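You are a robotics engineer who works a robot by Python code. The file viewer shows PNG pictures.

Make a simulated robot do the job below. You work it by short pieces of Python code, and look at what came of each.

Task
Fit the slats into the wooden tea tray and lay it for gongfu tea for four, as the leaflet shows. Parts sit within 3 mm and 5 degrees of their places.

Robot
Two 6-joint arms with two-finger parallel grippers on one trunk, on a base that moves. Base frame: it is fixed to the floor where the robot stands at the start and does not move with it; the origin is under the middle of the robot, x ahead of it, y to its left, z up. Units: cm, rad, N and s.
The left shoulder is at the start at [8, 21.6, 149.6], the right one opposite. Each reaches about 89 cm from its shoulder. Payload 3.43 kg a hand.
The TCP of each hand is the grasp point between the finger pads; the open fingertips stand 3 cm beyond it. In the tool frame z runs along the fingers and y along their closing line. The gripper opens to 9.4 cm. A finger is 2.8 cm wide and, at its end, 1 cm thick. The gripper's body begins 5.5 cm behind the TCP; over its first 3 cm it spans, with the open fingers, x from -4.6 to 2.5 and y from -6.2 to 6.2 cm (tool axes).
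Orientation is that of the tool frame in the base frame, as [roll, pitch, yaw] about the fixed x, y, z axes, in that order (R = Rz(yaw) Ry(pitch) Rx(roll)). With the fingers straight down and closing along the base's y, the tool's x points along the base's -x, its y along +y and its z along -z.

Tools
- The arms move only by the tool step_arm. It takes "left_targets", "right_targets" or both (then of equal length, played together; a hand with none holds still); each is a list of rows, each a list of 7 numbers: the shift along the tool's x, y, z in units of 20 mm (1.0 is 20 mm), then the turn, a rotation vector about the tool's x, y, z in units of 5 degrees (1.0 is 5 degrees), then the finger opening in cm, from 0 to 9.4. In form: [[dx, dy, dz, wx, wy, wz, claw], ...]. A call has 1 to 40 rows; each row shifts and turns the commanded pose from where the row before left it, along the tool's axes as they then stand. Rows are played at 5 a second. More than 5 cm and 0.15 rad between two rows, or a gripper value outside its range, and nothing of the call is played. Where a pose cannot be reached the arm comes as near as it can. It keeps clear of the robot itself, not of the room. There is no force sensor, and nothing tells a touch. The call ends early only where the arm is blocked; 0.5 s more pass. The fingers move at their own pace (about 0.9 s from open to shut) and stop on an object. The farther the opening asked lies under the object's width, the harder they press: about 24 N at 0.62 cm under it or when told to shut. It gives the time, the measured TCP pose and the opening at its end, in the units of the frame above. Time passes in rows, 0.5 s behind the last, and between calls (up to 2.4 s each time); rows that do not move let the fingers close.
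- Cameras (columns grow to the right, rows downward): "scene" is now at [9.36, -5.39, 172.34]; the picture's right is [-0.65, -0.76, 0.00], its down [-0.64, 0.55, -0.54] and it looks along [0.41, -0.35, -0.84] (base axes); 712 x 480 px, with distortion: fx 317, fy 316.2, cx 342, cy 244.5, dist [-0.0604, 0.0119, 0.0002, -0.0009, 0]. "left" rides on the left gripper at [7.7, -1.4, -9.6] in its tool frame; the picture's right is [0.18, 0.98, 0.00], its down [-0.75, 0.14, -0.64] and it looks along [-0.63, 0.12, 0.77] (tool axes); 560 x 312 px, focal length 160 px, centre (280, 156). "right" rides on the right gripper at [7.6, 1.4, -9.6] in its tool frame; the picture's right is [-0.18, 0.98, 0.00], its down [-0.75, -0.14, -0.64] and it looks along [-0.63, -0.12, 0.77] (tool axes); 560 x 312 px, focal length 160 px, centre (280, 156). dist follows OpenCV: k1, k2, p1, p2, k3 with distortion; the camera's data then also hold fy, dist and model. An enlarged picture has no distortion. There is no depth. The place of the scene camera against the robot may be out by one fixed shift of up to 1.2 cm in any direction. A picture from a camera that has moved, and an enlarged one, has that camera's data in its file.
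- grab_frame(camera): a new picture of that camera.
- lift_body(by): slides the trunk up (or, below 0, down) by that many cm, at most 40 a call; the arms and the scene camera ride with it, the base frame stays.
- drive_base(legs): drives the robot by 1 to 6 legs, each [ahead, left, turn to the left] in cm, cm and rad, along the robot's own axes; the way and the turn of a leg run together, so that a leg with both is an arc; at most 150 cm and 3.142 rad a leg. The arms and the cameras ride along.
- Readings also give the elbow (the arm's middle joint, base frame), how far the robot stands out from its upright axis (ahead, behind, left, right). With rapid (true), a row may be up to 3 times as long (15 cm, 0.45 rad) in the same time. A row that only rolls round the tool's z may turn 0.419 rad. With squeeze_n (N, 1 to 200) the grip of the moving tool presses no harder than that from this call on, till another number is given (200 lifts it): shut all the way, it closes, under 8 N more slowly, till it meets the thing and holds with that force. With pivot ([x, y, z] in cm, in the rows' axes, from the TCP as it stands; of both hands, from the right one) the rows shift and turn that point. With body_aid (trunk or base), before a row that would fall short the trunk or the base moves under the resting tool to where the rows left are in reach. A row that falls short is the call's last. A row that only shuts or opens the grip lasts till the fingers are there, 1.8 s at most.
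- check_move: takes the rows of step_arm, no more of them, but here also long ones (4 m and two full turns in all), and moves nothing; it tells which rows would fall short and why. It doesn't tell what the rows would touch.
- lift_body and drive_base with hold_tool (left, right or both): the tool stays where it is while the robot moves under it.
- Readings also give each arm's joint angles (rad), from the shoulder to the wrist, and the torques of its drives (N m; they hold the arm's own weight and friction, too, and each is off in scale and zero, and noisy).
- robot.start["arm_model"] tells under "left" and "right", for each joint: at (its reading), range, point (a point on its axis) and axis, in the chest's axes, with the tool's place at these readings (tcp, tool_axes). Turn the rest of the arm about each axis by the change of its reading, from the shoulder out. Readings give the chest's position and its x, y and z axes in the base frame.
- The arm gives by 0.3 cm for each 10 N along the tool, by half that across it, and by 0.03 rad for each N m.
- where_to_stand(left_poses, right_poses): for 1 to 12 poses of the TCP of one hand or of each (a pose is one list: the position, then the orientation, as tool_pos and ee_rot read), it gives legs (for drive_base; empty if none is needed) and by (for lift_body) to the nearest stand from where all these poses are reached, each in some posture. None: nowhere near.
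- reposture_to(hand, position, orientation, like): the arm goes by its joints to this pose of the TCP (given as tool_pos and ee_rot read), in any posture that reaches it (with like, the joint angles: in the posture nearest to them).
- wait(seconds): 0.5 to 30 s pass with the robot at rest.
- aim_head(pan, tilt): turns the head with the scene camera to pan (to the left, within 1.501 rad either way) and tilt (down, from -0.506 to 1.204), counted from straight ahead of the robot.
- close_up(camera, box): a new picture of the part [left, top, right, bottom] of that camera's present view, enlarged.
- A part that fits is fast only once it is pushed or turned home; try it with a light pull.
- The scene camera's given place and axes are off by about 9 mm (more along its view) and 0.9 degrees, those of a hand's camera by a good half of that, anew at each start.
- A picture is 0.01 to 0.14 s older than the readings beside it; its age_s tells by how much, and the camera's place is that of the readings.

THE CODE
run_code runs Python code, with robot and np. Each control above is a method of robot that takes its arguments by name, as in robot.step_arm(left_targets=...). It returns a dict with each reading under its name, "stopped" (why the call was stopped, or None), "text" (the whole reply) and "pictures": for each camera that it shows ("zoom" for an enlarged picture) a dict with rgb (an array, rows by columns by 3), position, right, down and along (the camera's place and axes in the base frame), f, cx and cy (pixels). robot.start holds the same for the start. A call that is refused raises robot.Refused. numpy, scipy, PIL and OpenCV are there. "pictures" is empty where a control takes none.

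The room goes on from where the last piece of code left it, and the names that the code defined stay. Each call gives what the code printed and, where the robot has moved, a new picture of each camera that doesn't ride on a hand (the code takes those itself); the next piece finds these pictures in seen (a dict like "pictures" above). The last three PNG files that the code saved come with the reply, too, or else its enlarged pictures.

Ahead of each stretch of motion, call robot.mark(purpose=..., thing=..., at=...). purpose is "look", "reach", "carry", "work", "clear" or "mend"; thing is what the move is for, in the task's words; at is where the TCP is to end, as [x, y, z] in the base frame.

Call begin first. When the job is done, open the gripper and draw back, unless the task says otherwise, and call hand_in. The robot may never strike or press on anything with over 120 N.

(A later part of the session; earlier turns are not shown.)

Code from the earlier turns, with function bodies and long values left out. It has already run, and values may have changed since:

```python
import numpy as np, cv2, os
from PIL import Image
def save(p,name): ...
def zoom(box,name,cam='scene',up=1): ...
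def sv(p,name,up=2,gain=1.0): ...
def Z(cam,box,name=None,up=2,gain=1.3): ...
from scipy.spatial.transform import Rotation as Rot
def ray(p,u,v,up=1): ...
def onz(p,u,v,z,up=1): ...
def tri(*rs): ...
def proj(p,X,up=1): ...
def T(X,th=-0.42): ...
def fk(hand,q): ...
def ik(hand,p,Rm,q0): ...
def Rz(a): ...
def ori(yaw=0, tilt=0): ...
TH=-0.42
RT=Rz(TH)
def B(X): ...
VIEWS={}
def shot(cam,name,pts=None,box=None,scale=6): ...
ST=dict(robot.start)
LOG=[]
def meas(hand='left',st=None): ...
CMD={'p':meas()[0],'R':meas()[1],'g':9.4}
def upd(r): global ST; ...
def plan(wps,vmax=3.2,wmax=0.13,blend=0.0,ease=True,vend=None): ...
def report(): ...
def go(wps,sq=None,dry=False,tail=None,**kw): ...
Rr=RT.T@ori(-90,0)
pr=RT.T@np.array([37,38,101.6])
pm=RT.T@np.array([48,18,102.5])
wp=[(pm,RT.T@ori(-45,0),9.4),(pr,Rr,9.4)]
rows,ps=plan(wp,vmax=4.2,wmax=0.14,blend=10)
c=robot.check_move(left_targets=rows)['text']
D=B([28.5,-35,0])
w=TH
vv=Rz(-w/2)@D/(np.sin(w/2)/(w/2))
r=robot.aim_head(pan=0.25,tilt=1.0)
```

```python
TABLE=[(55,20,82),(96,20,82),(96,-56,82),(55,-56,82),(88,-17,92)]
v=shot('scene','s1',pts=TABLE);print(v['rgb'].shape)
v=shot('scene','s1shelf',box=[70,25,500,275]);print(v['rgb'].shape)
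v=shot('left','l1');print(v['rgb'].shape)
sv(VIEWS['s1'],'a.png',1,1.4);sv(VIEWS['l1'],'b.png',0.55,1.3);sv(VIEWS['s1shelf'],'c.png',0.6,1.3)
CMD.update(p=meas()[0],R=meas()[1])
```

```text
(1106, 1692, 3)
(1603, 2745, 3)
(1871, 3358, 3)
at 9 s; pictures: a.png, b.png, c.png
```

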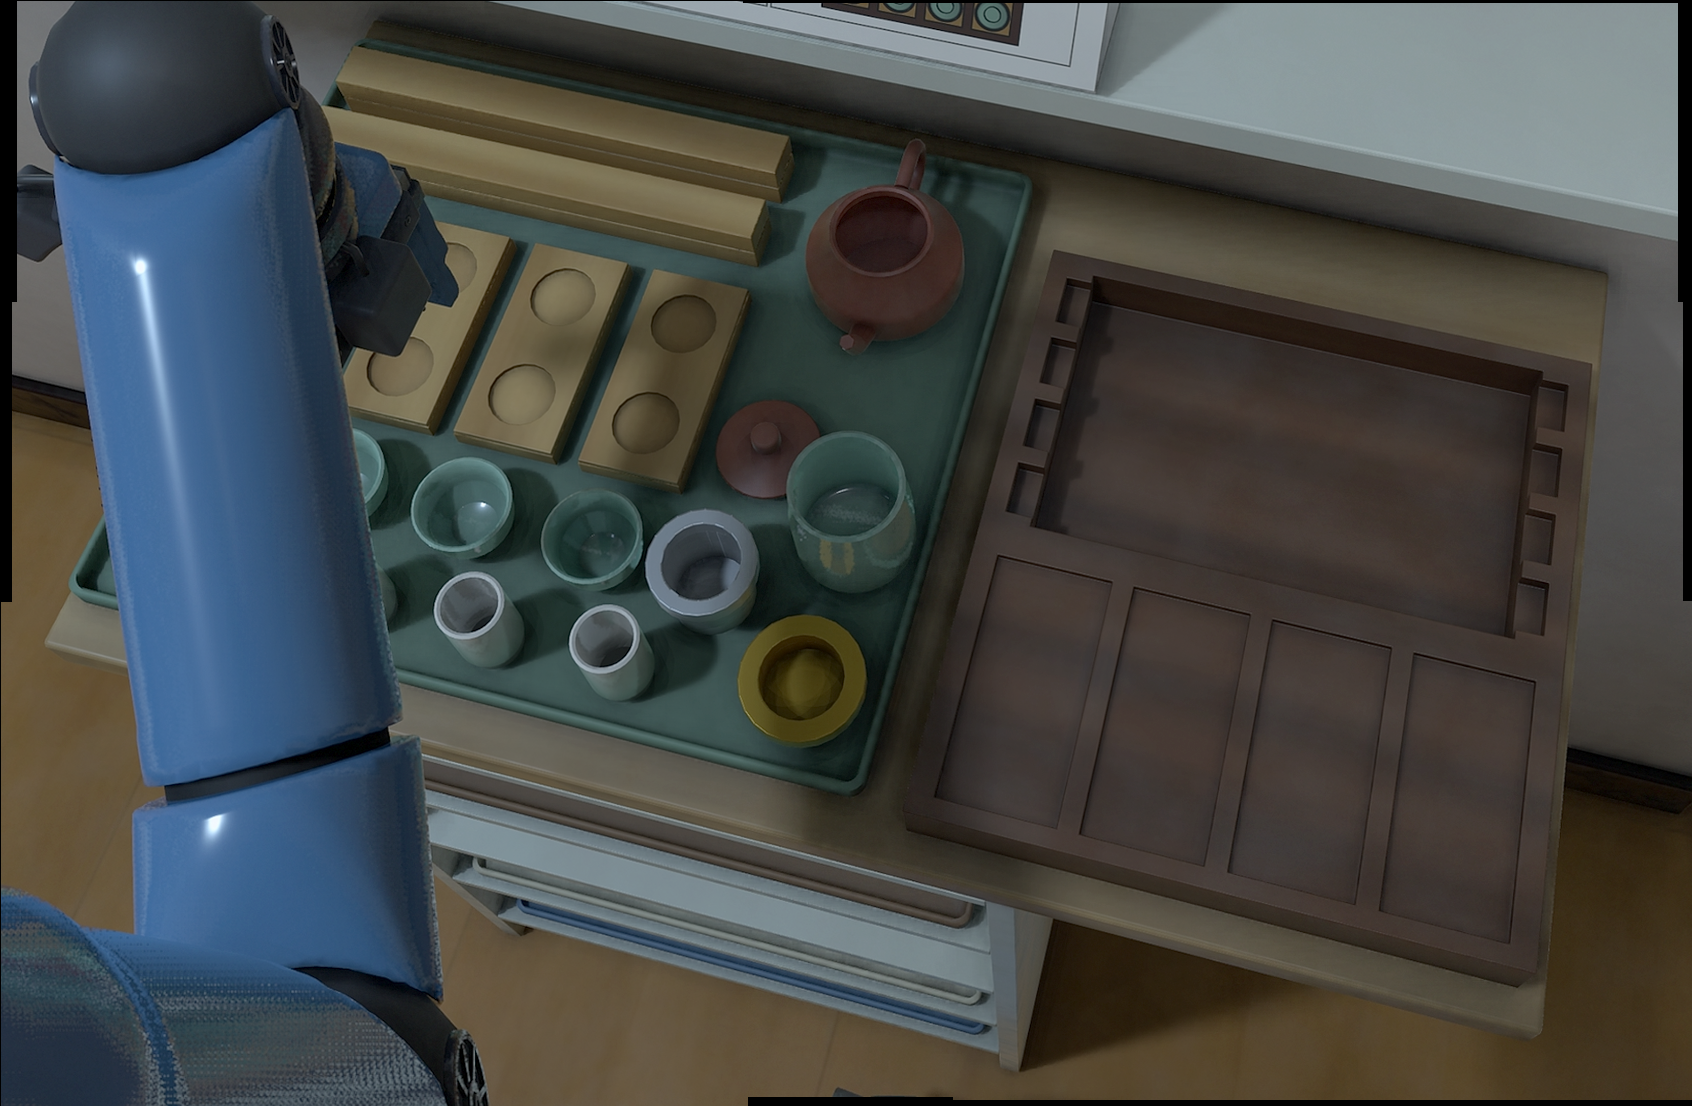

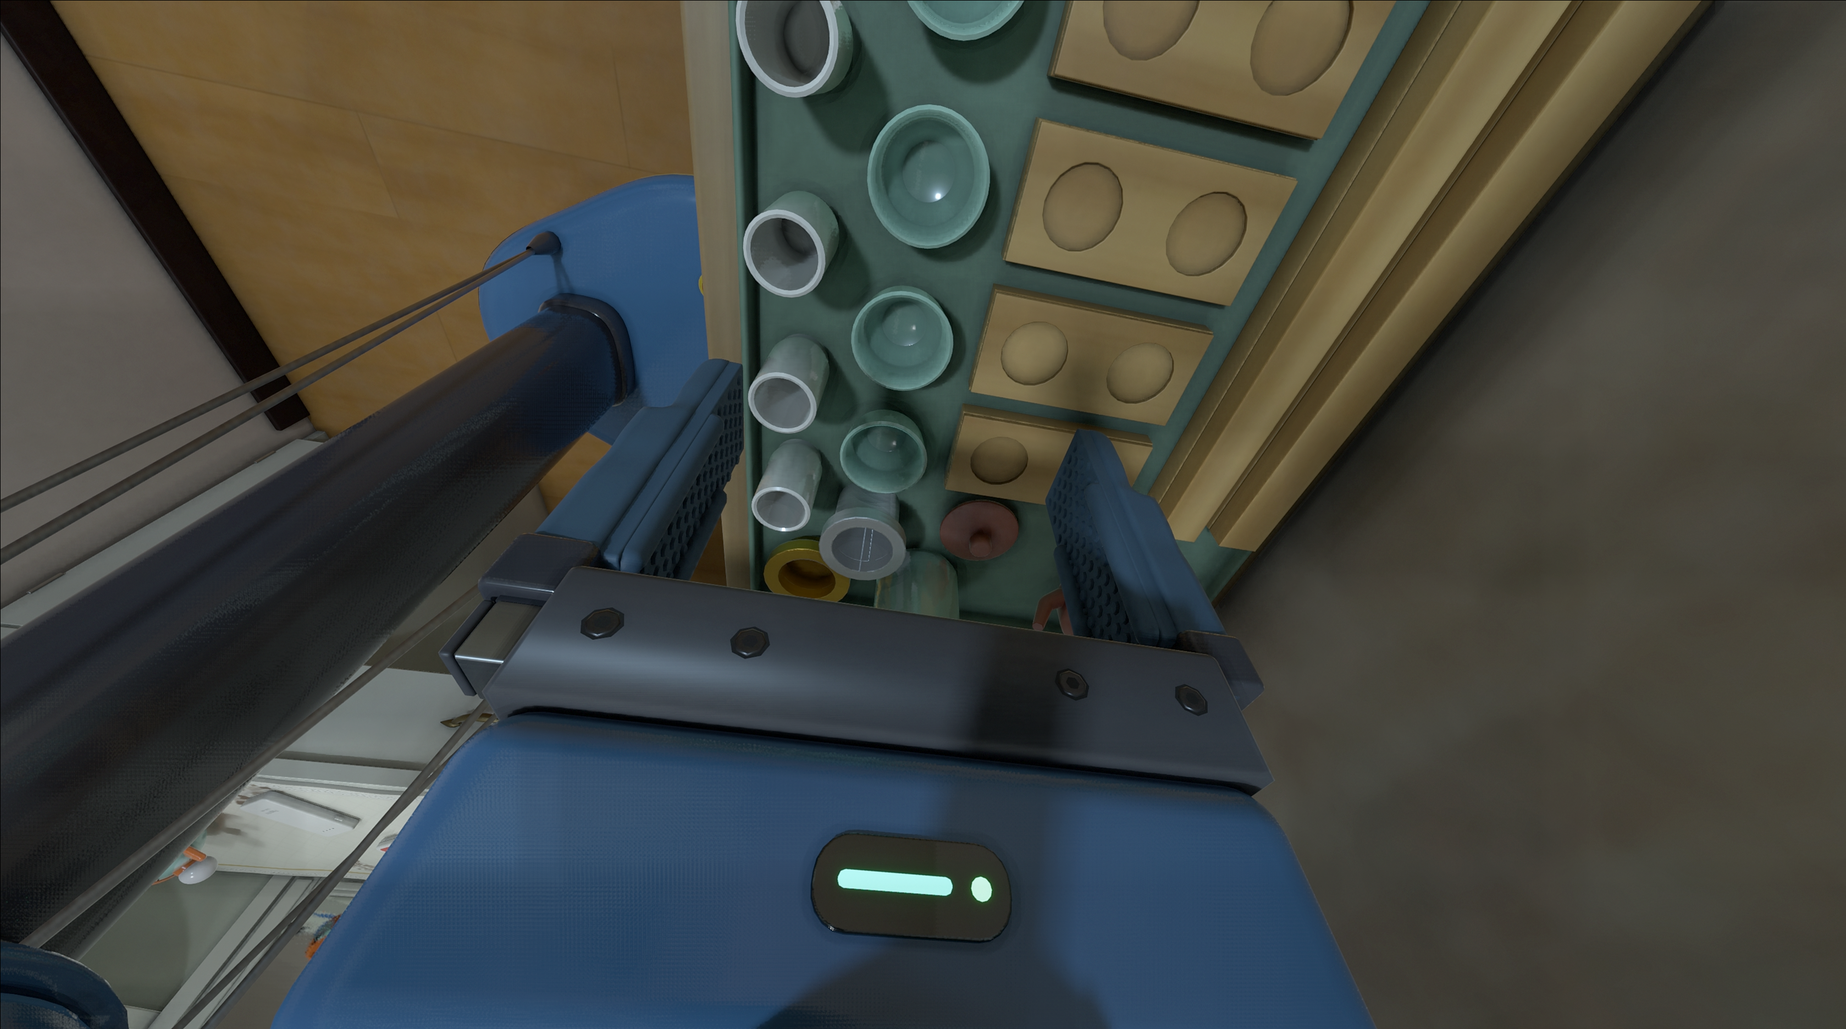

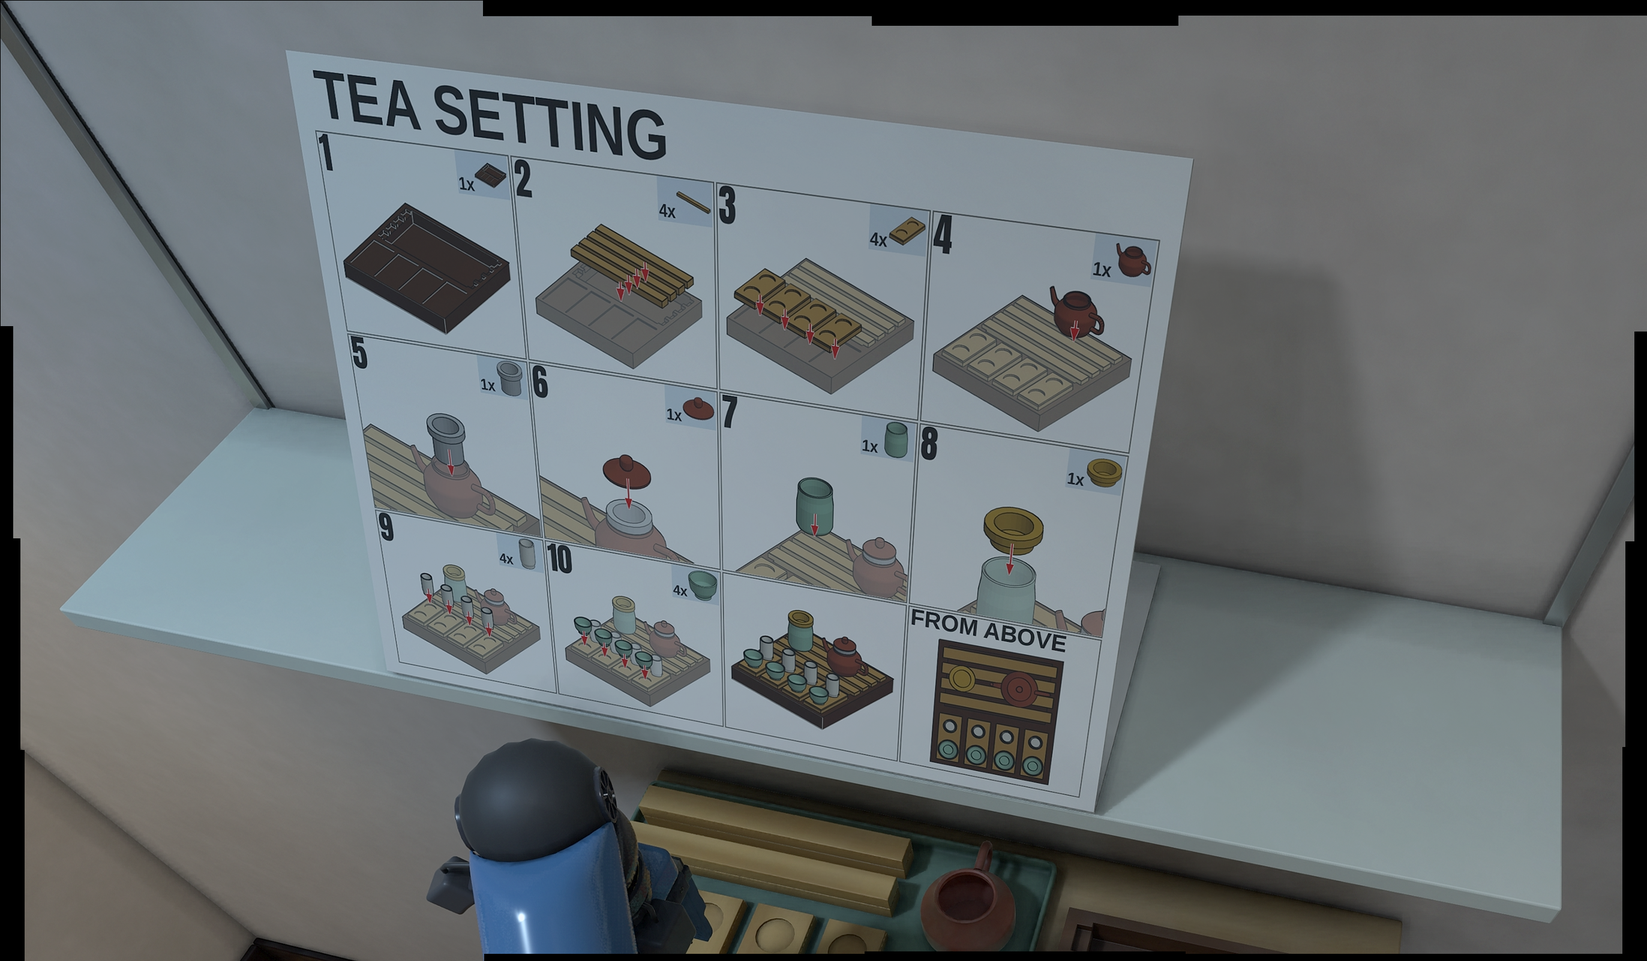

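```python
import scipy.sparse as sp, scipy.sparse.linalg as spl, scipy.linalg as sla
from scipy.ndimage import map_coordinates, gaussian_filter
PAR={};PRI={};CUR={};OBS={};EXTRA={}
def par(k,v,s=5.0,force=False):
    if force or k not in PAR: PAR[k]=float(v);PRI[k]=(float(v),s)
def rv(w): return cv2.Rodrigues(np.array(w,float))[0]
class Rec(dict):
    def __init__(s): s.k=set()
    def __getitem__(s,k): s.k.add(k);return PAR[k]
for c,(st,sr) in {'scene':(0.6,0.011),'left':(0.35,0.007),'right':(0.35,0.007)}.items():
    for a in 'xyz': par(f'{c}.t{a}',0,st);par(f'{c}.r{a}',0,sr)
    par(f'{c}.f',0,0.003)
for a in 'xyz': par(f'scene.s{a}',0,0.5)
def regview(name,same=None,tcp=None,head=None):
    v=VIEWS[name];v['k']=same or name
    if v['cam']=='scene':
        v['piv']=v['p0'].copy();v['head']=head if head is not None else ST['robot x, y, heading'][2]-TH;st,sr=0.08,0.002
    else:
        v['piv'],v['Rt']=tcp or meas(v['cam']);st,sr=0.07,0.002
    for a in 'xyz': par(f"{v['k']}.t{a}",0,st);par(f"{v['k']}.r{a}",0,sr)
def g3(g,k): return np.array([g[k+'x'],g[k+'y'],g[k+'z']])
def vpose(v,g=None):
    g=PAR if g is None else g
    c=v['cam'];Rn=rv(g3(g,v['k']+'.r'))
    p=v['piv']+Rn@(v['p0']-v['piv']+v['R0']@g3(g,c+'.t'))+g3(g,v['k']+'.t')
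    if c=='scene': p=p+Rz(v['head'])@g3(g,'scene.s')
    return p,Rn@v['R0']@rv(g3(g,c+'.r')),v['f']*(1+g[c+'.f'])
def tpose(v,g=None):
    g=PAR if g is None else g
    v=VIEWS[v] if isinstance(v,str) else v
    return v['piv']+g3(g,v['k']+'.t'), rv(g3(g,v['k']+'.r'))@v['Rt']
def pj(v,X,g=None,pose=None):
    v=VIEWS[v] if isinstance(v,str) else v
    p,R,f=pose or vpose(v,g);Y=(np.atleast_2d(X)-p)@R
    z=np.where(Y[:,2]>0.5,Y[:,2],np.nan)
    return np.stack([f*Y[:,0]/z+v['cx'],f*Y[:,1]/z+v['cy']],1)
def vray(v,u,w,s=1):
    v=VIEWS[v] if isinstance(v,str) else v
    p,R,f=vpose(v);d=R@np.array([((u+.5)/s-.5-v['cx'])/f,((w+.5)/s-.5-v['cy'])/f,1]);return p,d/np.linalg.norm(d)
def vz(v,u,w,z,s=1):
    o,d=vray(v,u,w,s);return o+d*(z-o[2])/d[2]
# observation: OBS[(view,key)]=dict(fn(g,v,t)->Nx3, t, uv, n, sig)
def solve(it=6,free=None,verbose=True,cs=1.5):
    global COV
    items=list(OBS.items())
    for key,o in items:
        if 'keys' not in o:
            r=Rec();o['fn'](r,VIEWS[key[0]],o['t']);o['ck']=set(r.k);r=Rec();vpose(VIEWS[key[0]],r);o['vk']=set(r.k);o['keys']=sorted(o['ck']|o['vk'])
    if free is not None: items=[(k,o) for k,o in items if any(free(x) for x in o['keys'])]
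    ex=[]
    for k,fn in EXTRA.items():
        r=Rec();fn(r);ex.append((fn,sorted(r.k)))
    names=sorted({k for _,o in items for k in o['keys'] if free is None or free(k)}|{k for _,ks in ex for k in ks if free is None or free(k)});ix={k:i for i,k in enumerate(names)};n=len(names)
    for itn in range(it):
        H=np.zeros((n,n));b=np.zeros(n);pc={}
        for k in names: m,s=PRI[k];H[ix[k],ix[k]]+=1/s**2;b[ix[k]]-=(PAR[k]-m)/s**2
        for (vn,ck),o in items:
            v=VIEWS[vn]
            if vn not in pc:
                pc[vn]={None:vpose(v)}
                for k in o['vk']:
                    if k in ix: PAR[k]+=1e-5;pc[vn][k]=vpose(v);PAR[k]-=1e-5
            X=o['fn'](PAR,v,o['t']);res=lambda X,ps:((pj(v,X,pose=ps)-o['uv'])*o['n']).sum(1)
            r0=res(X,pc[vn][None]);o['res']=r0;ks=[k for k in o['keys'] if k in ix];J=np.zeros((len(r0),len(ks)))
            for j,k in enumerate(ks):
                Xk=X
                if k in o['ck']: PAR[k]+=1e-5;Xk=o['fn'](PAR,v,o['t']);PAR[k]-=1e-5
                J[:,j]=(res(Xk,pc[vn].get(k,pc[vn][None]))-r0)/1e-5
            w=1/o['sig']**2/(1+(r0/(cs*o.get('rob',1)))**2);ok=np.isfinite(r0)&np.isfinite(J).all(1);J=J[ok];w=w[ok];ii=[ix[k] for k in ks]
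            H[np.ix_(ii,ii)]+=J.T@(J*w[:,None]);b[ii]-=J.T@(w*r0[ok])
        for fn,ks in ex:
            ks=[k for k in ks if k in ix]
            if not ks: continue
            r0=np.atleast_1d(fn(PAR));J=np.zeros((len(r0),len(ks)))
            for j,k in enumerate(ks): PAR[k]+=1e-5;J[:,j]=(np.atleast_1d(fn(PAR))-r0)/1e-5;PAR[k]-=1e-5
            ii=[ix[k] for k in ks];H[np.ix_(ii,ii)]+=J.T@J;b[ii]-=J.T@r0
        d=np.linalg.solve(H,b)
        for k in names: PAR[k]+=d[ix[k]]
    C=np.linalg.inv(H);COV={k:np.sqrt(C[ix[k],ix[k]]) for k in names}
    if verbose:
        out={}
        for (vn,ck),o in items: out.setdefault(vn,[]).append(o['res'])
        print('median |res| px',{k:(round(float(np.nanmedian(np.abs(np.concatenate(x)))),2),len(np.concatenate(x))) for k,x in out.items()})
def show(*pre):
    for p in pre: print('  '.join(f"{k}={PAR[k]:.3f}"+(f"({COV[k]:.3f})" if k in COV else '') for k in PAR if k.startswith(p)))
def click(vn,key,fn,u,w,s=1,sig=2.0):
    OBS[(vn,'pt:'+key)]=dict(fn=lambda g,v,t,fn=fn:np.array([fn(g,v)]*2),t=None,uv=np.array([[(u+.5)/s-.5,(w+.5)/s-.5]]*2),n=np.eye(2),sig=sig,rob=6)
def loc(g,o,x,y,z=0):
    c,s=np.cos(g[o+'.a']),np.sin(g[o+'.a']);x=np.asarray(x,float);y=np.asarray(y,float)
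    return np.stack(np.broadcast_arrays(g[o+'.u']+c*x-s*y,g[o+'.v']+s*x+c*y,z),-1)
def obj(o,u,v,a=0,force=False): par(o+'.u',u,3,force);par(o+'.v',v,3,force);par(o+'.a',a,0.1,force)
regview('s0',head=-TH);regview('s0shelf',same='s0',head=-TH);regview('l0',tcp=meas('left',robot.start));regview('r0',tcp=meas('right',robot.start))
regview('s1');regview('s1shelf',same='s1');regview('l1')
obj('tray',73,-39.2);par('tray.z',85.5);par('tray.b',14.6);par('tray.w',14);par('tab.z',81.5)
obj('tab',76,-18.3);par('tab.b',19);par('tab.w',36)
par('slat.L',12.7);par('slat.W',1.22);par('slat.H',1.8);par('mat.z',81.9)
obj('sN1',85.2,3.3);obj('sF1',89.2,3.3);obj('sN0',85.2,3.3);obj('sF0',89.2,3.3)
par('co.L',5.65);par('co.W',2.65);par('co.H',1.2)
for i,y in enumerate((13,6.3,-0.5,-7.2)): obj(f'c{i+1}',76.9,y)
obj('shelf',85,-8);par('shelf.z',119);par('shelf.b',10);par('shelf.w',46);par('shelf.h',1.8)
SG={'fl':(1,1),'fr':(1,-1),'nl':(-1,1),'nr':(-1,-1)}
def corner(o,c,bot=False):
    a,b=SG[c]
    if o=='tray': return lambda g,v:loc(g,o,a*g['tray.b'],b*g['tray.w'],g['tab.z'] if bot else g['tray.z'])
    if o=='tab': return lambda g,v:loc(g,o,a*g['tab.b'],b*g['tab.w'],g['tab.z'])
    if o=='shelf': return lambda g,v:loc(g,o,a*g['shelf.b'],b*g['shelf.w'],g['shelf.z']-(g['shelf.h'] if bot else 0))
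    if o[0]=='s': return lambda g,v:loc(g,o,a*g['slat.W'],b*g['slat.L'],g['mat.z']+2*g['slat.H'])
    return lambda g,v:loc(g,o,a*g['co.L'],b*g['co.W'],g['mat.z']+g['co.H']*(not bot))
CL={('s0',1):{'tray fr':(1167,59),'tray fl':(747,154),'tray nr':(1379,423),'tray nr b':(1362,459),'tab fr':(1125,17),'tab nr':(1392,476),'tab nl':(117,820),
'sF1 fr':(485,170),'sF1 nr':(491,196),'sF1 fl':(61,262),'sF1 nl':(66,293),'sN1 fr':(499,219),'sN1 nr':(508,250),'sN1 fl':(69,315),'sN1 nl':(75,346),
'c4 fl':(438,312),'c4 fr':(525,294),'c4 nl':(478,468),'c4 nr':(569,445),'c4 nr b':(571,457),'c3 fl':(325,338),'c3 fr':(413,320),'c3 nl':(360,496),'c3 nr':(453,474),'c2 fl':(211,365),'c2 fr':(299,346),'c2 nl':(239,523),'c2 nr':(334,503),'c1 fl':(94,392),'c1 fr':(185,373),'c1 nl':(117,556),'c1 nr':(214,533)},
('s1',1):{'tray fr':(1591,365),'tray fl':(1053,251),'tray nr':(1537,971),'tray nl':(905,812),'tray nr b':(1524,984),'tab fr':(1607,273),'tab nr':(1543,1025),'tab nl':(46,643),'sF1 fr':(789,135),'sF1 nr':(777,172),'sF1 fl':(358,47),'sF1 nl':(335,82),'sN1 fr':(765,198),'sN1 nr':(752,237),'c4 fl':(653,269),'c4 fr':(750,289),'c4 nl':(578,462),'c4 nr':(681,487),'c3 fl':(535,243),'c3 fr':(630,263),'c3 nl':(454,433),'c3 nr':(554,457),'c2 fr':(512,238),'c2 nr':(431,428)},
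('l1',.55):{'c2 nl':(1040,121),'c2 nr':(1004,260),'c2 fl':(1296,179),'c2 fr':(1228,305),'c3 nl':(995,291),'c3 nr':(970,392),'c3 fl':(1213,336),'c3 fr':(1166,424),'c4 nl':(963,412),'c4 nr':(945,490),'c4 fl':(1151,446),'c1 nr':(1054,76),'c1 fr':(1322,139),'sF1 fr':(1255,551),'sN1 fr':(1195,541)},
('l0',.8):{'c4 fr':(457,499),'c4 fl':(588,555),'c4 nr':(443,274),'c4 nl':(602,351),'c4 nl b':(620,347),'c3 fr':(621,572),'c3 fl':(738,623),'c3 nr':(637,374),'c3 nl':(775,444),'c2 fr':(767,638),'c2 nr':(805,462),'c2 nl':(922,519),'sN1 nr':(431,553),'sN1 fr':(434,592),'sF1 nr':(437,616),'sF1 fr':(440,651)},
('s1shelf',.6):{'shelf nl':(60,608),'shelf nl b':(73,628),'shelf nr':(1561,909),'shelf nr b':(1553,923),'shelf fl':(255,407),'shelf fr':(1562,626)}}
for (vn,s),d in CL.items():
    for k,uv in d.items():
        w=k.split();click(vn,k,corner(w[0],w[1],len(w)>2),*uv,s)
solve(10);show('scene.','left.','tray.','tab.','slat.','mat.','co.','sN1','sF1','shelf.')
print([(k,o['res'].round(1)) for k,o in OBS.items() if np.abs(o['res']).max()>3])
sv(VIEWS['s0shelf'],'a.png',0.6,1.2);sv(VIEWS['r0'],'b.png',0.7,1.3)
```

```text
median |res| px {'s0': (0.67, 64), 's1': (0.77, 48), 'l1': (1.12, 30), 'l0': (0.82, 32), 's1shelf': (1.4, 12)}
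scene.tx=-0.637(0.422)  scene.rx=-0.005(0.003)  scene.ty=0.331(0.393)  scene.ry=-0.008(0.004)  scene.tz=-0.132(0.520)  scene.rz=-0.002(0.005)  scene.f=-0.001(0.003)  scene.sx=0.047(0.271)  scene.sy=-0.224(0.227)  scene.sz=-0.046(0.440)
left.tx=0.492(0.139)  left.rx=0.003(0.004)  left.ty=-0.203(0.239)  left.ry=-0.005(0.004)  left.tz=-0.155(0.268)  left.rz=-0.007(0.004)  left.f=-0.001(0.003)
tray.u=71.146(0.298)  tray.v=-36.523(0.374)  tray.a=0.012(0.006)  tray.z=87.266(0.481)  tray.b=14.223(0.124)  tray.w=13.580(0.118)
tab.z=83.776(0.487)  tab.u=73.865(0.248)  tab.v=-16.048(0.241)  tab.a=0.013(0.005)  tab.b=18.637(0.163)  tab.w=35.093(0.284)
slat.L=12.402(0.101)  slat.W=1.191(0.029)  slat.H=1.515(0.058)
mat.z=84.332(0.450)
co.L=5.505(0.045)  co.W=2.578(0.023)  co.H=1.122(0.090)
sN1.u=83.221(0.255)  sN1.v=4.807(0.180)  sN1.a=0.008(0.007)
sF1.u=87.194(0.280)  sF1.v=4.836(0.198)  sF1.a=0.011(0.006)
shelf.u=83.748(1.995)  shelf.v=-5.573(1.238)  shelf.a=0.011(0.006)  shelf.z=119.594(2.365)  shelf.b=10.328(0.465)  shelf.w=46.003(2.063)  shelf.h=1.384(0.105)
[(('s0', 'pt:c2 nl'), array([1.3, 3.2])), (('s1', 'pt:tray nr b'), array([-3.7,  0.3])), (('l1', 'pt:c3 fl'), array([ 0.9, -3.8])), (('l1', 'pt:c4 nr'), array([-1.5, -3.6])), (('l1', 'pt:c4 fl'), array([ 3.3, -0.2])), (('l0', 'pt:c4 nr'), array([ 1.3, -5.5])), (('l0', 'pt:c3 nl'), array([-3.1,  0.3])), (('l0', 'pt:c2 nl'), array([1.8, 5.7])), (('s1shelf', 'pt:shelf nl'), array([-1.6,  4.2])), (('s1shelf', 'pt:shelf nl b'), array([ 3.1, -3.8]))]
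at 9 s; pictures: a.png, b.png
```

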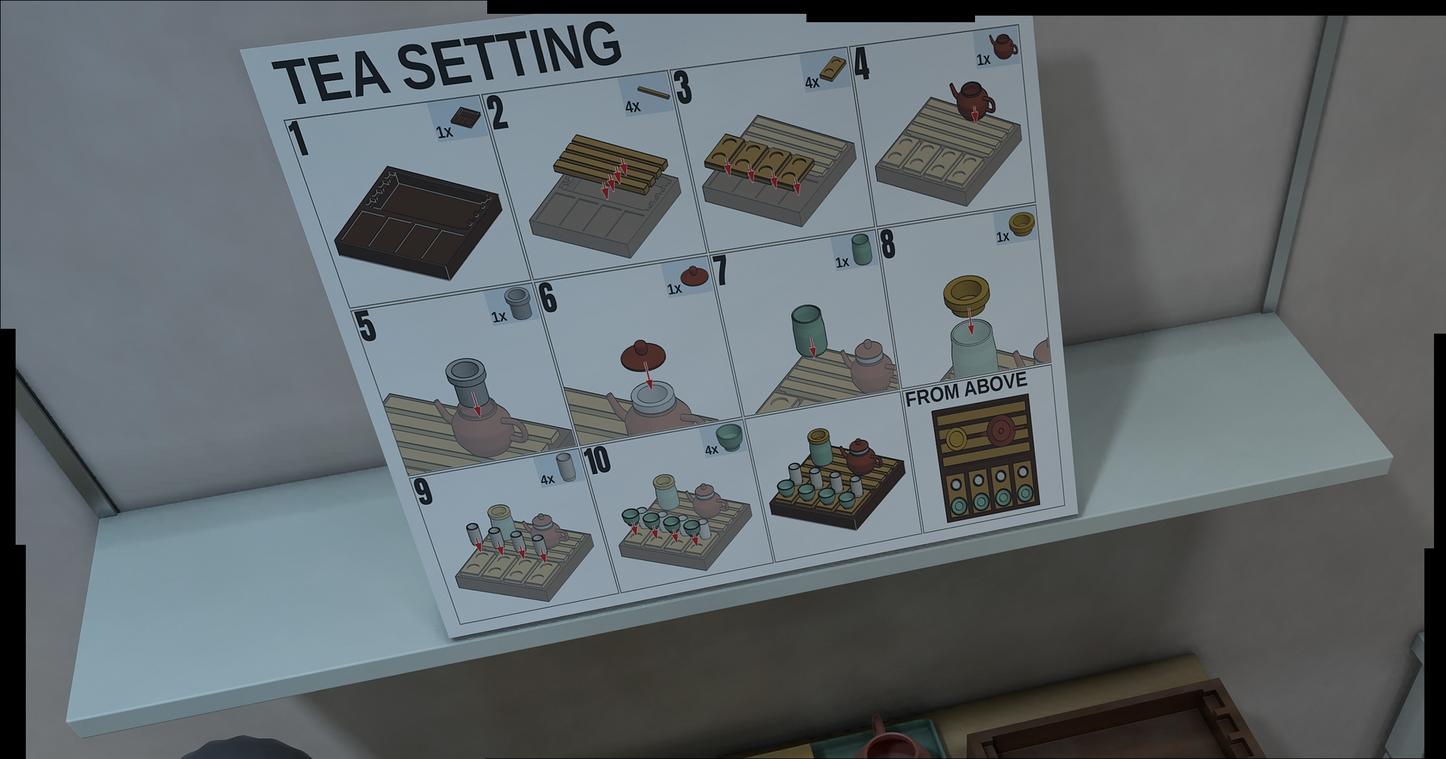

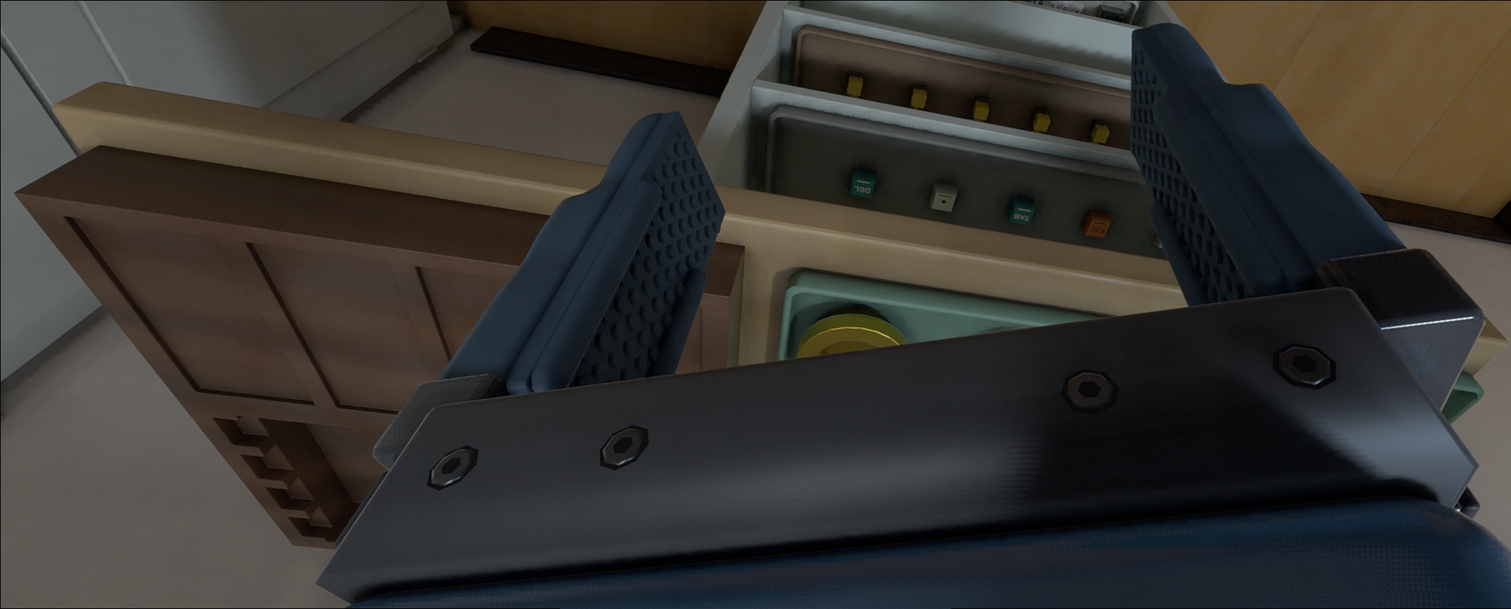

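```python
CL={('s0shelf',.6):{'shelf nl':(67,720),'shelf nl b':(81,738),'shelf nr':(1393,457),'shelf nr b':(1387,472),'shelf fl':(99,518),'shelf fr':(1277,312)},
('r0',.7):{'tray nr':(15,192),'tray nr b':(99,146),'tray fr':(293,545),'tray nl b':(744,246),'tray nl':(730,296),'tab nr':(52,108)}}
for (vn,s),d in CL.items():
    for k,uv in d.items():
        w=k.split();click(vn,k,corner(w[0],w[1],len(w)>2),*uv,s)
solve(8);show('scene.','left.','tray.','tab.','slat.','mat.','shelf.')
def crop(vn,box,name,s=None,gain=1.4,curves=(),pts=None,grid=0,obs=False):
    v=VIEWS[vn];H,W=v['rgb'].shape[:2]
    if box is None: box=[0,0,W,H]
    x0,y0,x1,y1=[int(round(b)) for b in box];x0=max(x0,0);y0=max(y0,0);x1=min(x1,W);y1=min(y1,H)
    s=s or min(1400/(x1-x0),1000/(y1-y0))
    a=(255*(v['rgb'][y0:y1,x0:x1]/255.)**(1/gain)).astype(np.uint8)
    a=np.ascontiguousarray(cv2.resize(a,None,fx=s,fy=s,interpolation=cv2.INTER_CUBIC if s>1 else cv2.INTER_AREA))
    m=lambda uv:((uv-[x0,y0]+.5)*s-.5)
    def dots(uv,col,r=1):
        for q in m(uv):
            if np.isfinite(q).all() and abs(q).max()<1e4: cv2.circle(a,(int(q[0]*16),int(q[1]*16)),int(r*16),col,-1,cv2.LINE_AA,4)
    for c in curves: dots(pj(v,CUR[c]['fn'](PAR,v,np.linspace(0,1,CUR[c]['n'])) if isinstance(c,str) else c),(255,40,40),1.0)
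    if pts is not None: dots(pj(v,pts),(0,255,255),2)
    if obs:
        for (n,k),o in OBS.items():
            if n==vn and 'res' in o: dots(o['uv'][np.abs(o['res'])<1.5],(0,255,0),1.0);dots(o['uv'][~(np.abs(o['res'])<1.5)],(255,0,255),1.2)
    if grid:
        for x in range(-(-x0//grid)*grid,x1,grid): X=int((x-x0+.5)*s);cv2.line(a,(X,0),(X,10),(255,255,0),1);cv2.putText(a,str(x),(X+2,20),0,.4,(255,255,0),1)
        for y in range(-(-y0//grid)*grid,y1,grid): Y=int((y-y0+.5)*s);cv2.line(a,(0,Y),(10,Y),(255,255,0),1);cv2.putText(a,str(y),(12,Y+4),0,.4,(255,255,0),1)
    if name: Image.fromarray(a).save(name);print(name,vn,'origin',x0,y0,'scale',round(s,4))
    return a
def tl(v,X,g=None):
    p,R=tpose(v,g);return p+np.atleast_2d(X)@R.T
fp=tl('l1',[[x,y,3] for x in(-1.4,1.4) for y in (-4.7,4.7,-5.7,5.7)])
crop('l1',[1000,600,1500,1100],'a.png',s=2,gain=1.8,pts=fp);crop('l1',[1800,700,2300,1200],'b.png',s=2,gain=1.8,pts=fp);
```

```text
median |res| px {'s0': (0.6, 64), 's1': (0.78, 48), 'l1': (1.15, 30), 'l0': (0.87, 32), 's1shelf': (1.51, 12), 's0shelf': (1.08, 12), 'r0': (0.88, 12)}
scene.tx=-0.562(0.359)  scene.rx=-0.004(0.003)  scene.ty=0.242(0.349)  scene.ry=-0.010(0.003)  scene.tz=-0.227(0.483)  scene.rz=-0.005(0.004)  scene.f=0.000(0.003)  scene.sx=0.087(0.248)  scene.sy=-0.228(0.192)  scene.sz=0.042(0.427)
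left.tx=0.474(0.131)  left.rx=0.002(0.004)  left.ty=-0.088(0.202)  left.ry=-0.003(0.003)  left.tz=-0.354(0.216)  left.rz=-0.009(0.004)  left.f=-0.001(0.003)
tray.u=71.248(0.244)  tray.v=-36.416(0.301)  tray.a=0.018(0.004)  tray.z=87.665(0.327)  tray.b=14.192(0.100)  tray.w=13.549(0.102)
tab.z=84.163(0.340)  tab.u=73.882(0.215)  tab.v=-15.955(0.196)  tab.a=0.016(0.004)  tab.b=18.626(0.139)  tab.w=35.001(0.236)
slat.L=12.389(0.087)  slat.W=1.189(0.029)  slat.H=1.515(0.058)
mat.z=84.613(0.340)
shelf.u=82.484(0.239)  shelf.v=-6.209(0.172)  shelf.a=0.014(0.004)  shelf.z=121.298(0.269)  shelf.b=9.993(0.073)  shelf.w=44.712(0.282)  shelf.h=1.373(0.058)
a.png l1 origin 1000 600 scale 2
b.png l1 origin 1800 700 scale 2
at 9 s; pictures: a.png, b.png
```

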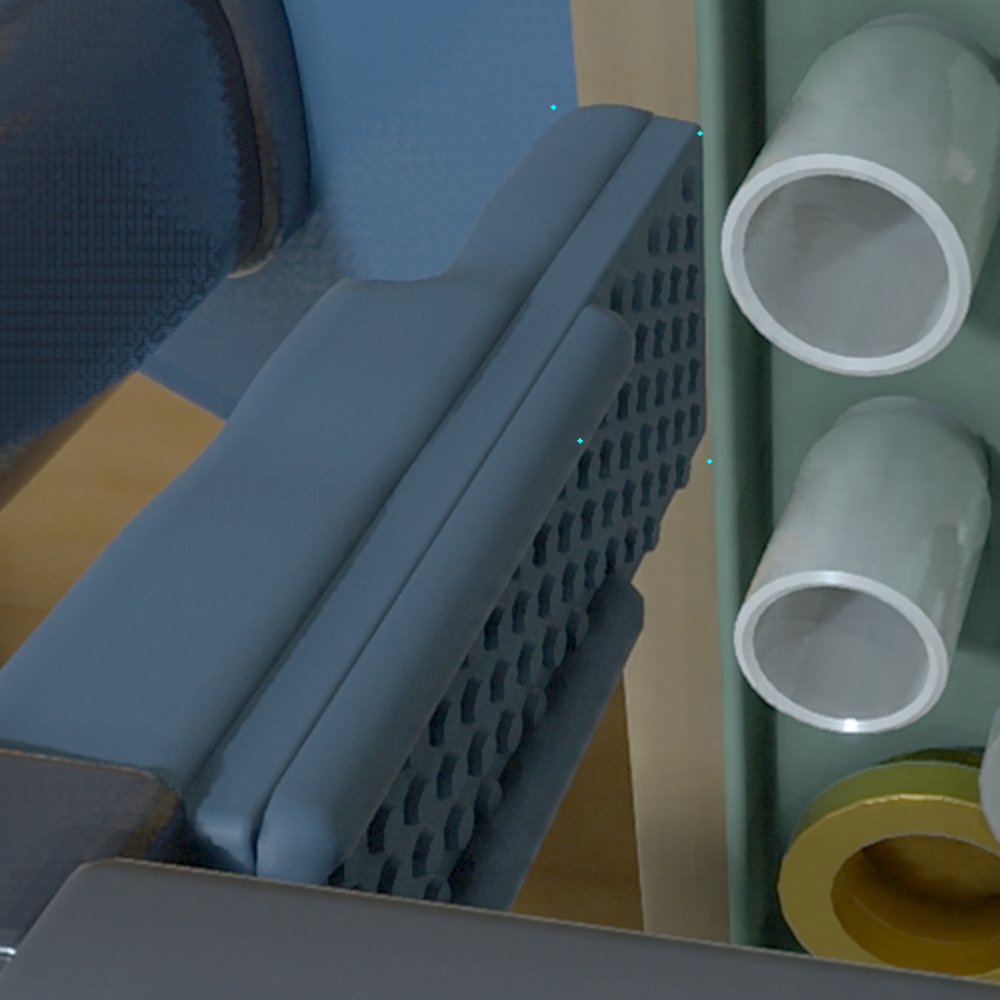

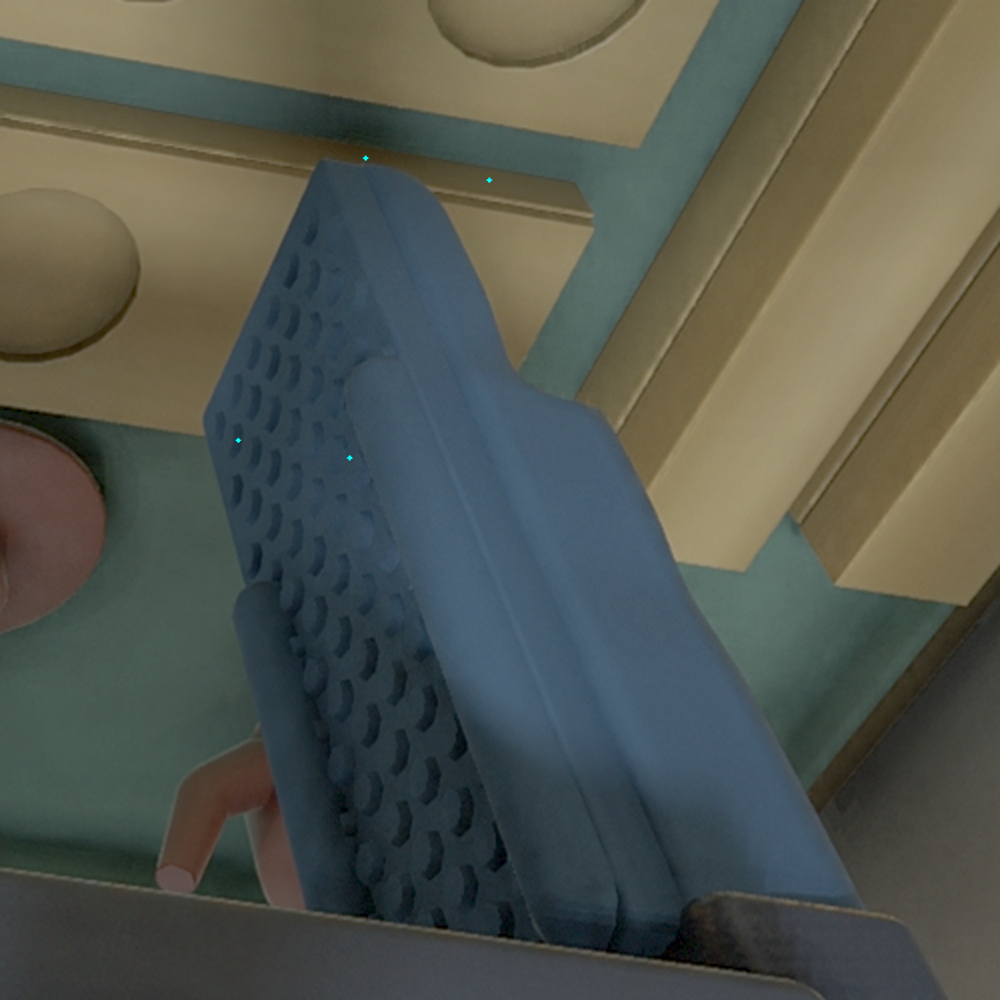

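```python
par('fin.w',1.35,0.15);par('fin.d',0.05,0.1);par('fin.z',3,0.04)
def finger(vn,key,sx,sy,u,w,g):
    click(vn,key,lambda G,v:tl(v,[sx*G['fin.w'],sy*(g/2+G['fin.d']),G['fin.z']],G)[0],u,w,1,2.0)
for key,sx,sy,(ox,oy),(u,w) in [('f1',1,-1,(1000,600),(700,126)),('f2',-1,-1,(1000,600),(707,428)),('f3',1,1,(1800,700),(321,160)),('f4',-1,1,(1800,700),(203,425))]:
    finger('l1',key,sx,sy,ox+(u+.5)/2-.5,oy+(w+.5)/2-.5,9.4)
solve(8);show('scene.','left.','fin.','tray.','tab.','slat.','mat.','shelf.')
def inv(o,X):
    return Rz(-PAR[o+'.a'])@(np.array(X)-[PAR[o+'.u'],PAR[o+'.v'],0])
zt=PAR['tray.z']
for k,uv in {'basin fl':(1093,276),'basin nl':(1034,527),'basin fr':(1542,371),'basin nr':(1513,637),'n4l far':(1067,279),'n4l near':(1056,322),'n3l':(1051,337),'n3l n':(1039,382),'n2l':(1035,399),'n2l n':(1023,446),'n1l':(1018,462),'n1l n':(1005,512),'n4r':(1568,384),'n4r n':(1564,431),'n1r':(1549,584),'n1r n':(1544,636),
 'p1 fl':(997,555),'p1 fr':(1112,582),'p1 nl':(936,798),'p1 nr':(1058,827),'p2 fl':(1134,587),'p3 fl':(1272,620),'p4 fl':(1414,653),'p4 fr':(1535,682),'p4 nr':(1510,941)}.items(): print(k,inv('tray',vz('s1',*uv,zt))[:2])
for k,a,b,r in [('a3',(491,573),(469,604),(521,573)),('a4',(614,541),(605,638),(644,541)),('b3',(417,527),(462,504),(462,527)),('b4',(538,496),(592,539),(582,496)),('inf',(644,465),(702,562),(692,465)),('str',(765,512),(802,678),(819,512)),('pit',(727,349),(846,485),(777,349)),('pot',(622,184),(881,230),(667,184)),('knob',(618,374),(765,433),(629,374)),('lid',(619,391),(769,449),(665,391)),('spout',(648,268),(848,343),(654,268))]:
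    X,e=tri(vray('s0',*a),vray('s1',*b));print(k,X,e,np.linalg.norm(vz('s0',*r,X[2])-X))
for uv in [(490,338),(513,416),(519,338)]: print(inv('c4',vz('s0',*uv,PAR['mat.z']+PAR['co.H'])))
for k,uv,z in [('a1',(237,638),89.8),('a2',(365,604),89.8),('b1',(168,589),87.6),('b2',(293,557),87.6)]: print(k,vz('s0',*uv,z))
```

```text
median |res| px {'s0': (0.69, 64), 's1': (0.76, 48), 'l1': (0.9, 38), 'l0': (0.87, 32), 's1shelf': (1.61, 12), 's0shelf': (1.09, 12), 'r0': (0.76, 12)}
scene.tx=-0.191(0.314)  scene.rx=-0.004(0.003)  scene.ty=0.001(0.338)  scene.ry=-0.013(0.003)  scene.tz=-0.399(0.449)  scene.rz=-0.011(0.003)  scene.f=-0.000(0.003)  scene.sx=0.092(0.240)  scene.sy=-0.083(0.181)  scene.sz=0.233(0.414)
left.tx=0.593(0.048)  left.rx=0.004(0.003)  left.ty=0.075(0.054)  left.ry=0.001(0.003)  left.tz=-0.630(0.163)  left.rz=-0.018(0.002)  left.f=-0.002(0.003)
fin.w=1.322(0.023)  fin.d=-0.050(0.046)  fin.z=3.008(0.040)
tray.u=71.685(0.175)  tray.v=-36.430(0.252)  tray.a=0.024(0.004)  tray.z=87.808(0.237)  tray.b=14.256(0.081)  tray.w=13.618(0.082)
tab.z=84.290(0.247)  tab.u=74.197(0.156)  tab.v=-15.867(0.171)  tab.a=0.023(0.003)  tab.b=18.718(0.113)  tab.w=35.155(0.184)
slat.L=12.437(0.070)  slat.W=1.195(0.029)  slat.H=1.517(0.056)
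mat.z=84.777(0.216)
shelf.u=82.718(0.177)  shelf.v=-6.019(0.145)  shelf.a=0.021(0.004)  shelf.z=121.617(0.184)  shelf.b=10.036(0.060)  shelf.w=44.885(0.217)  shelf.h=1.383(0.058)
basin fl [13.327 11.329]
basin nl [-0.378 11.183]
basin fr [ 13.279 -11.259]
basin nr [ -0.409 -11.169]
n4l far [12.852 12.574]
n4l near [10.349 12.574]
n3l [ 9.478 12.63 ]
n3l n [ 6.948 12.652]
n2l [ 6.016 12.635]
n2l n [ 3.48  12.633]
n1l [ 2.623 12.675]
n1l n [ 0.026 12.683]
n4r [ 12.87  -12.557]
n4r n [ 10.319 -12.575]
n1r [  2.475 -12.539]
n1r n [ -0.034 -12.532]
p1 fl [-2.112 12.546]
p1 fr [-2.133  7.069]
p1 nl [-13.41   12.498]
p1 nr [-13.353   7.071]
p2 fl [-2.13   6.033]
p3 fl [-2.182 -0.406]
p4 fl [-2.192 -6.894]
p4 fr [ -2.239 -12.327]
p4 nr [-13.409 -12.305]
a3 [60.198 -1.926 89.938] [0.06, 0.06] 1.562196867280189
a4 [60.346 -8.367 89.927] [0.02, 0.02] 1.546293295596395
b3 [65.188  1.204 87.818] [0.01, 0.01] 2.372555031138516
b4 [65.175 -5.382 87.987] [0.09, 0.09] 2.2574538599259966
inf [ 65.052 -11.08   88.966] [0.02, 0.02] 2.554433138042641
str [ 61.679 -16.814  87.001] [0.0, 0.0] 2.8688189353367113
pit [ 69.396 -16.835  91.508] [0.02, 0.02] 2.6777872675558556
pot [ 82.964 -14.301  90.693] [0.07, 0.07] 2.626366339196958
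knob [ 72.529 -11.359  87.147] [0.06, 0.06] 0.6585987802561246
lid [ 72.452 -11.37   85.54 ] [0.01, 0.01] 2.5832452596363393
spout [ 76.96  -14.389  90.092] [0.05, 0.05] 0.3021923383466858
[ 2.962  0.03  85.901]
[-2.713 -0.013 85.901]
[ 2.489 -1.562 85.901]
a1 [59.935 10.906 89.8  ]
a2 [60.151  4.474 89.8  ]
b1 [65.047 14.279 87.6  ]
b2 [65.234  7.771 87.6  ]
at 9 s; pictures: none, as the robot has not moved
```

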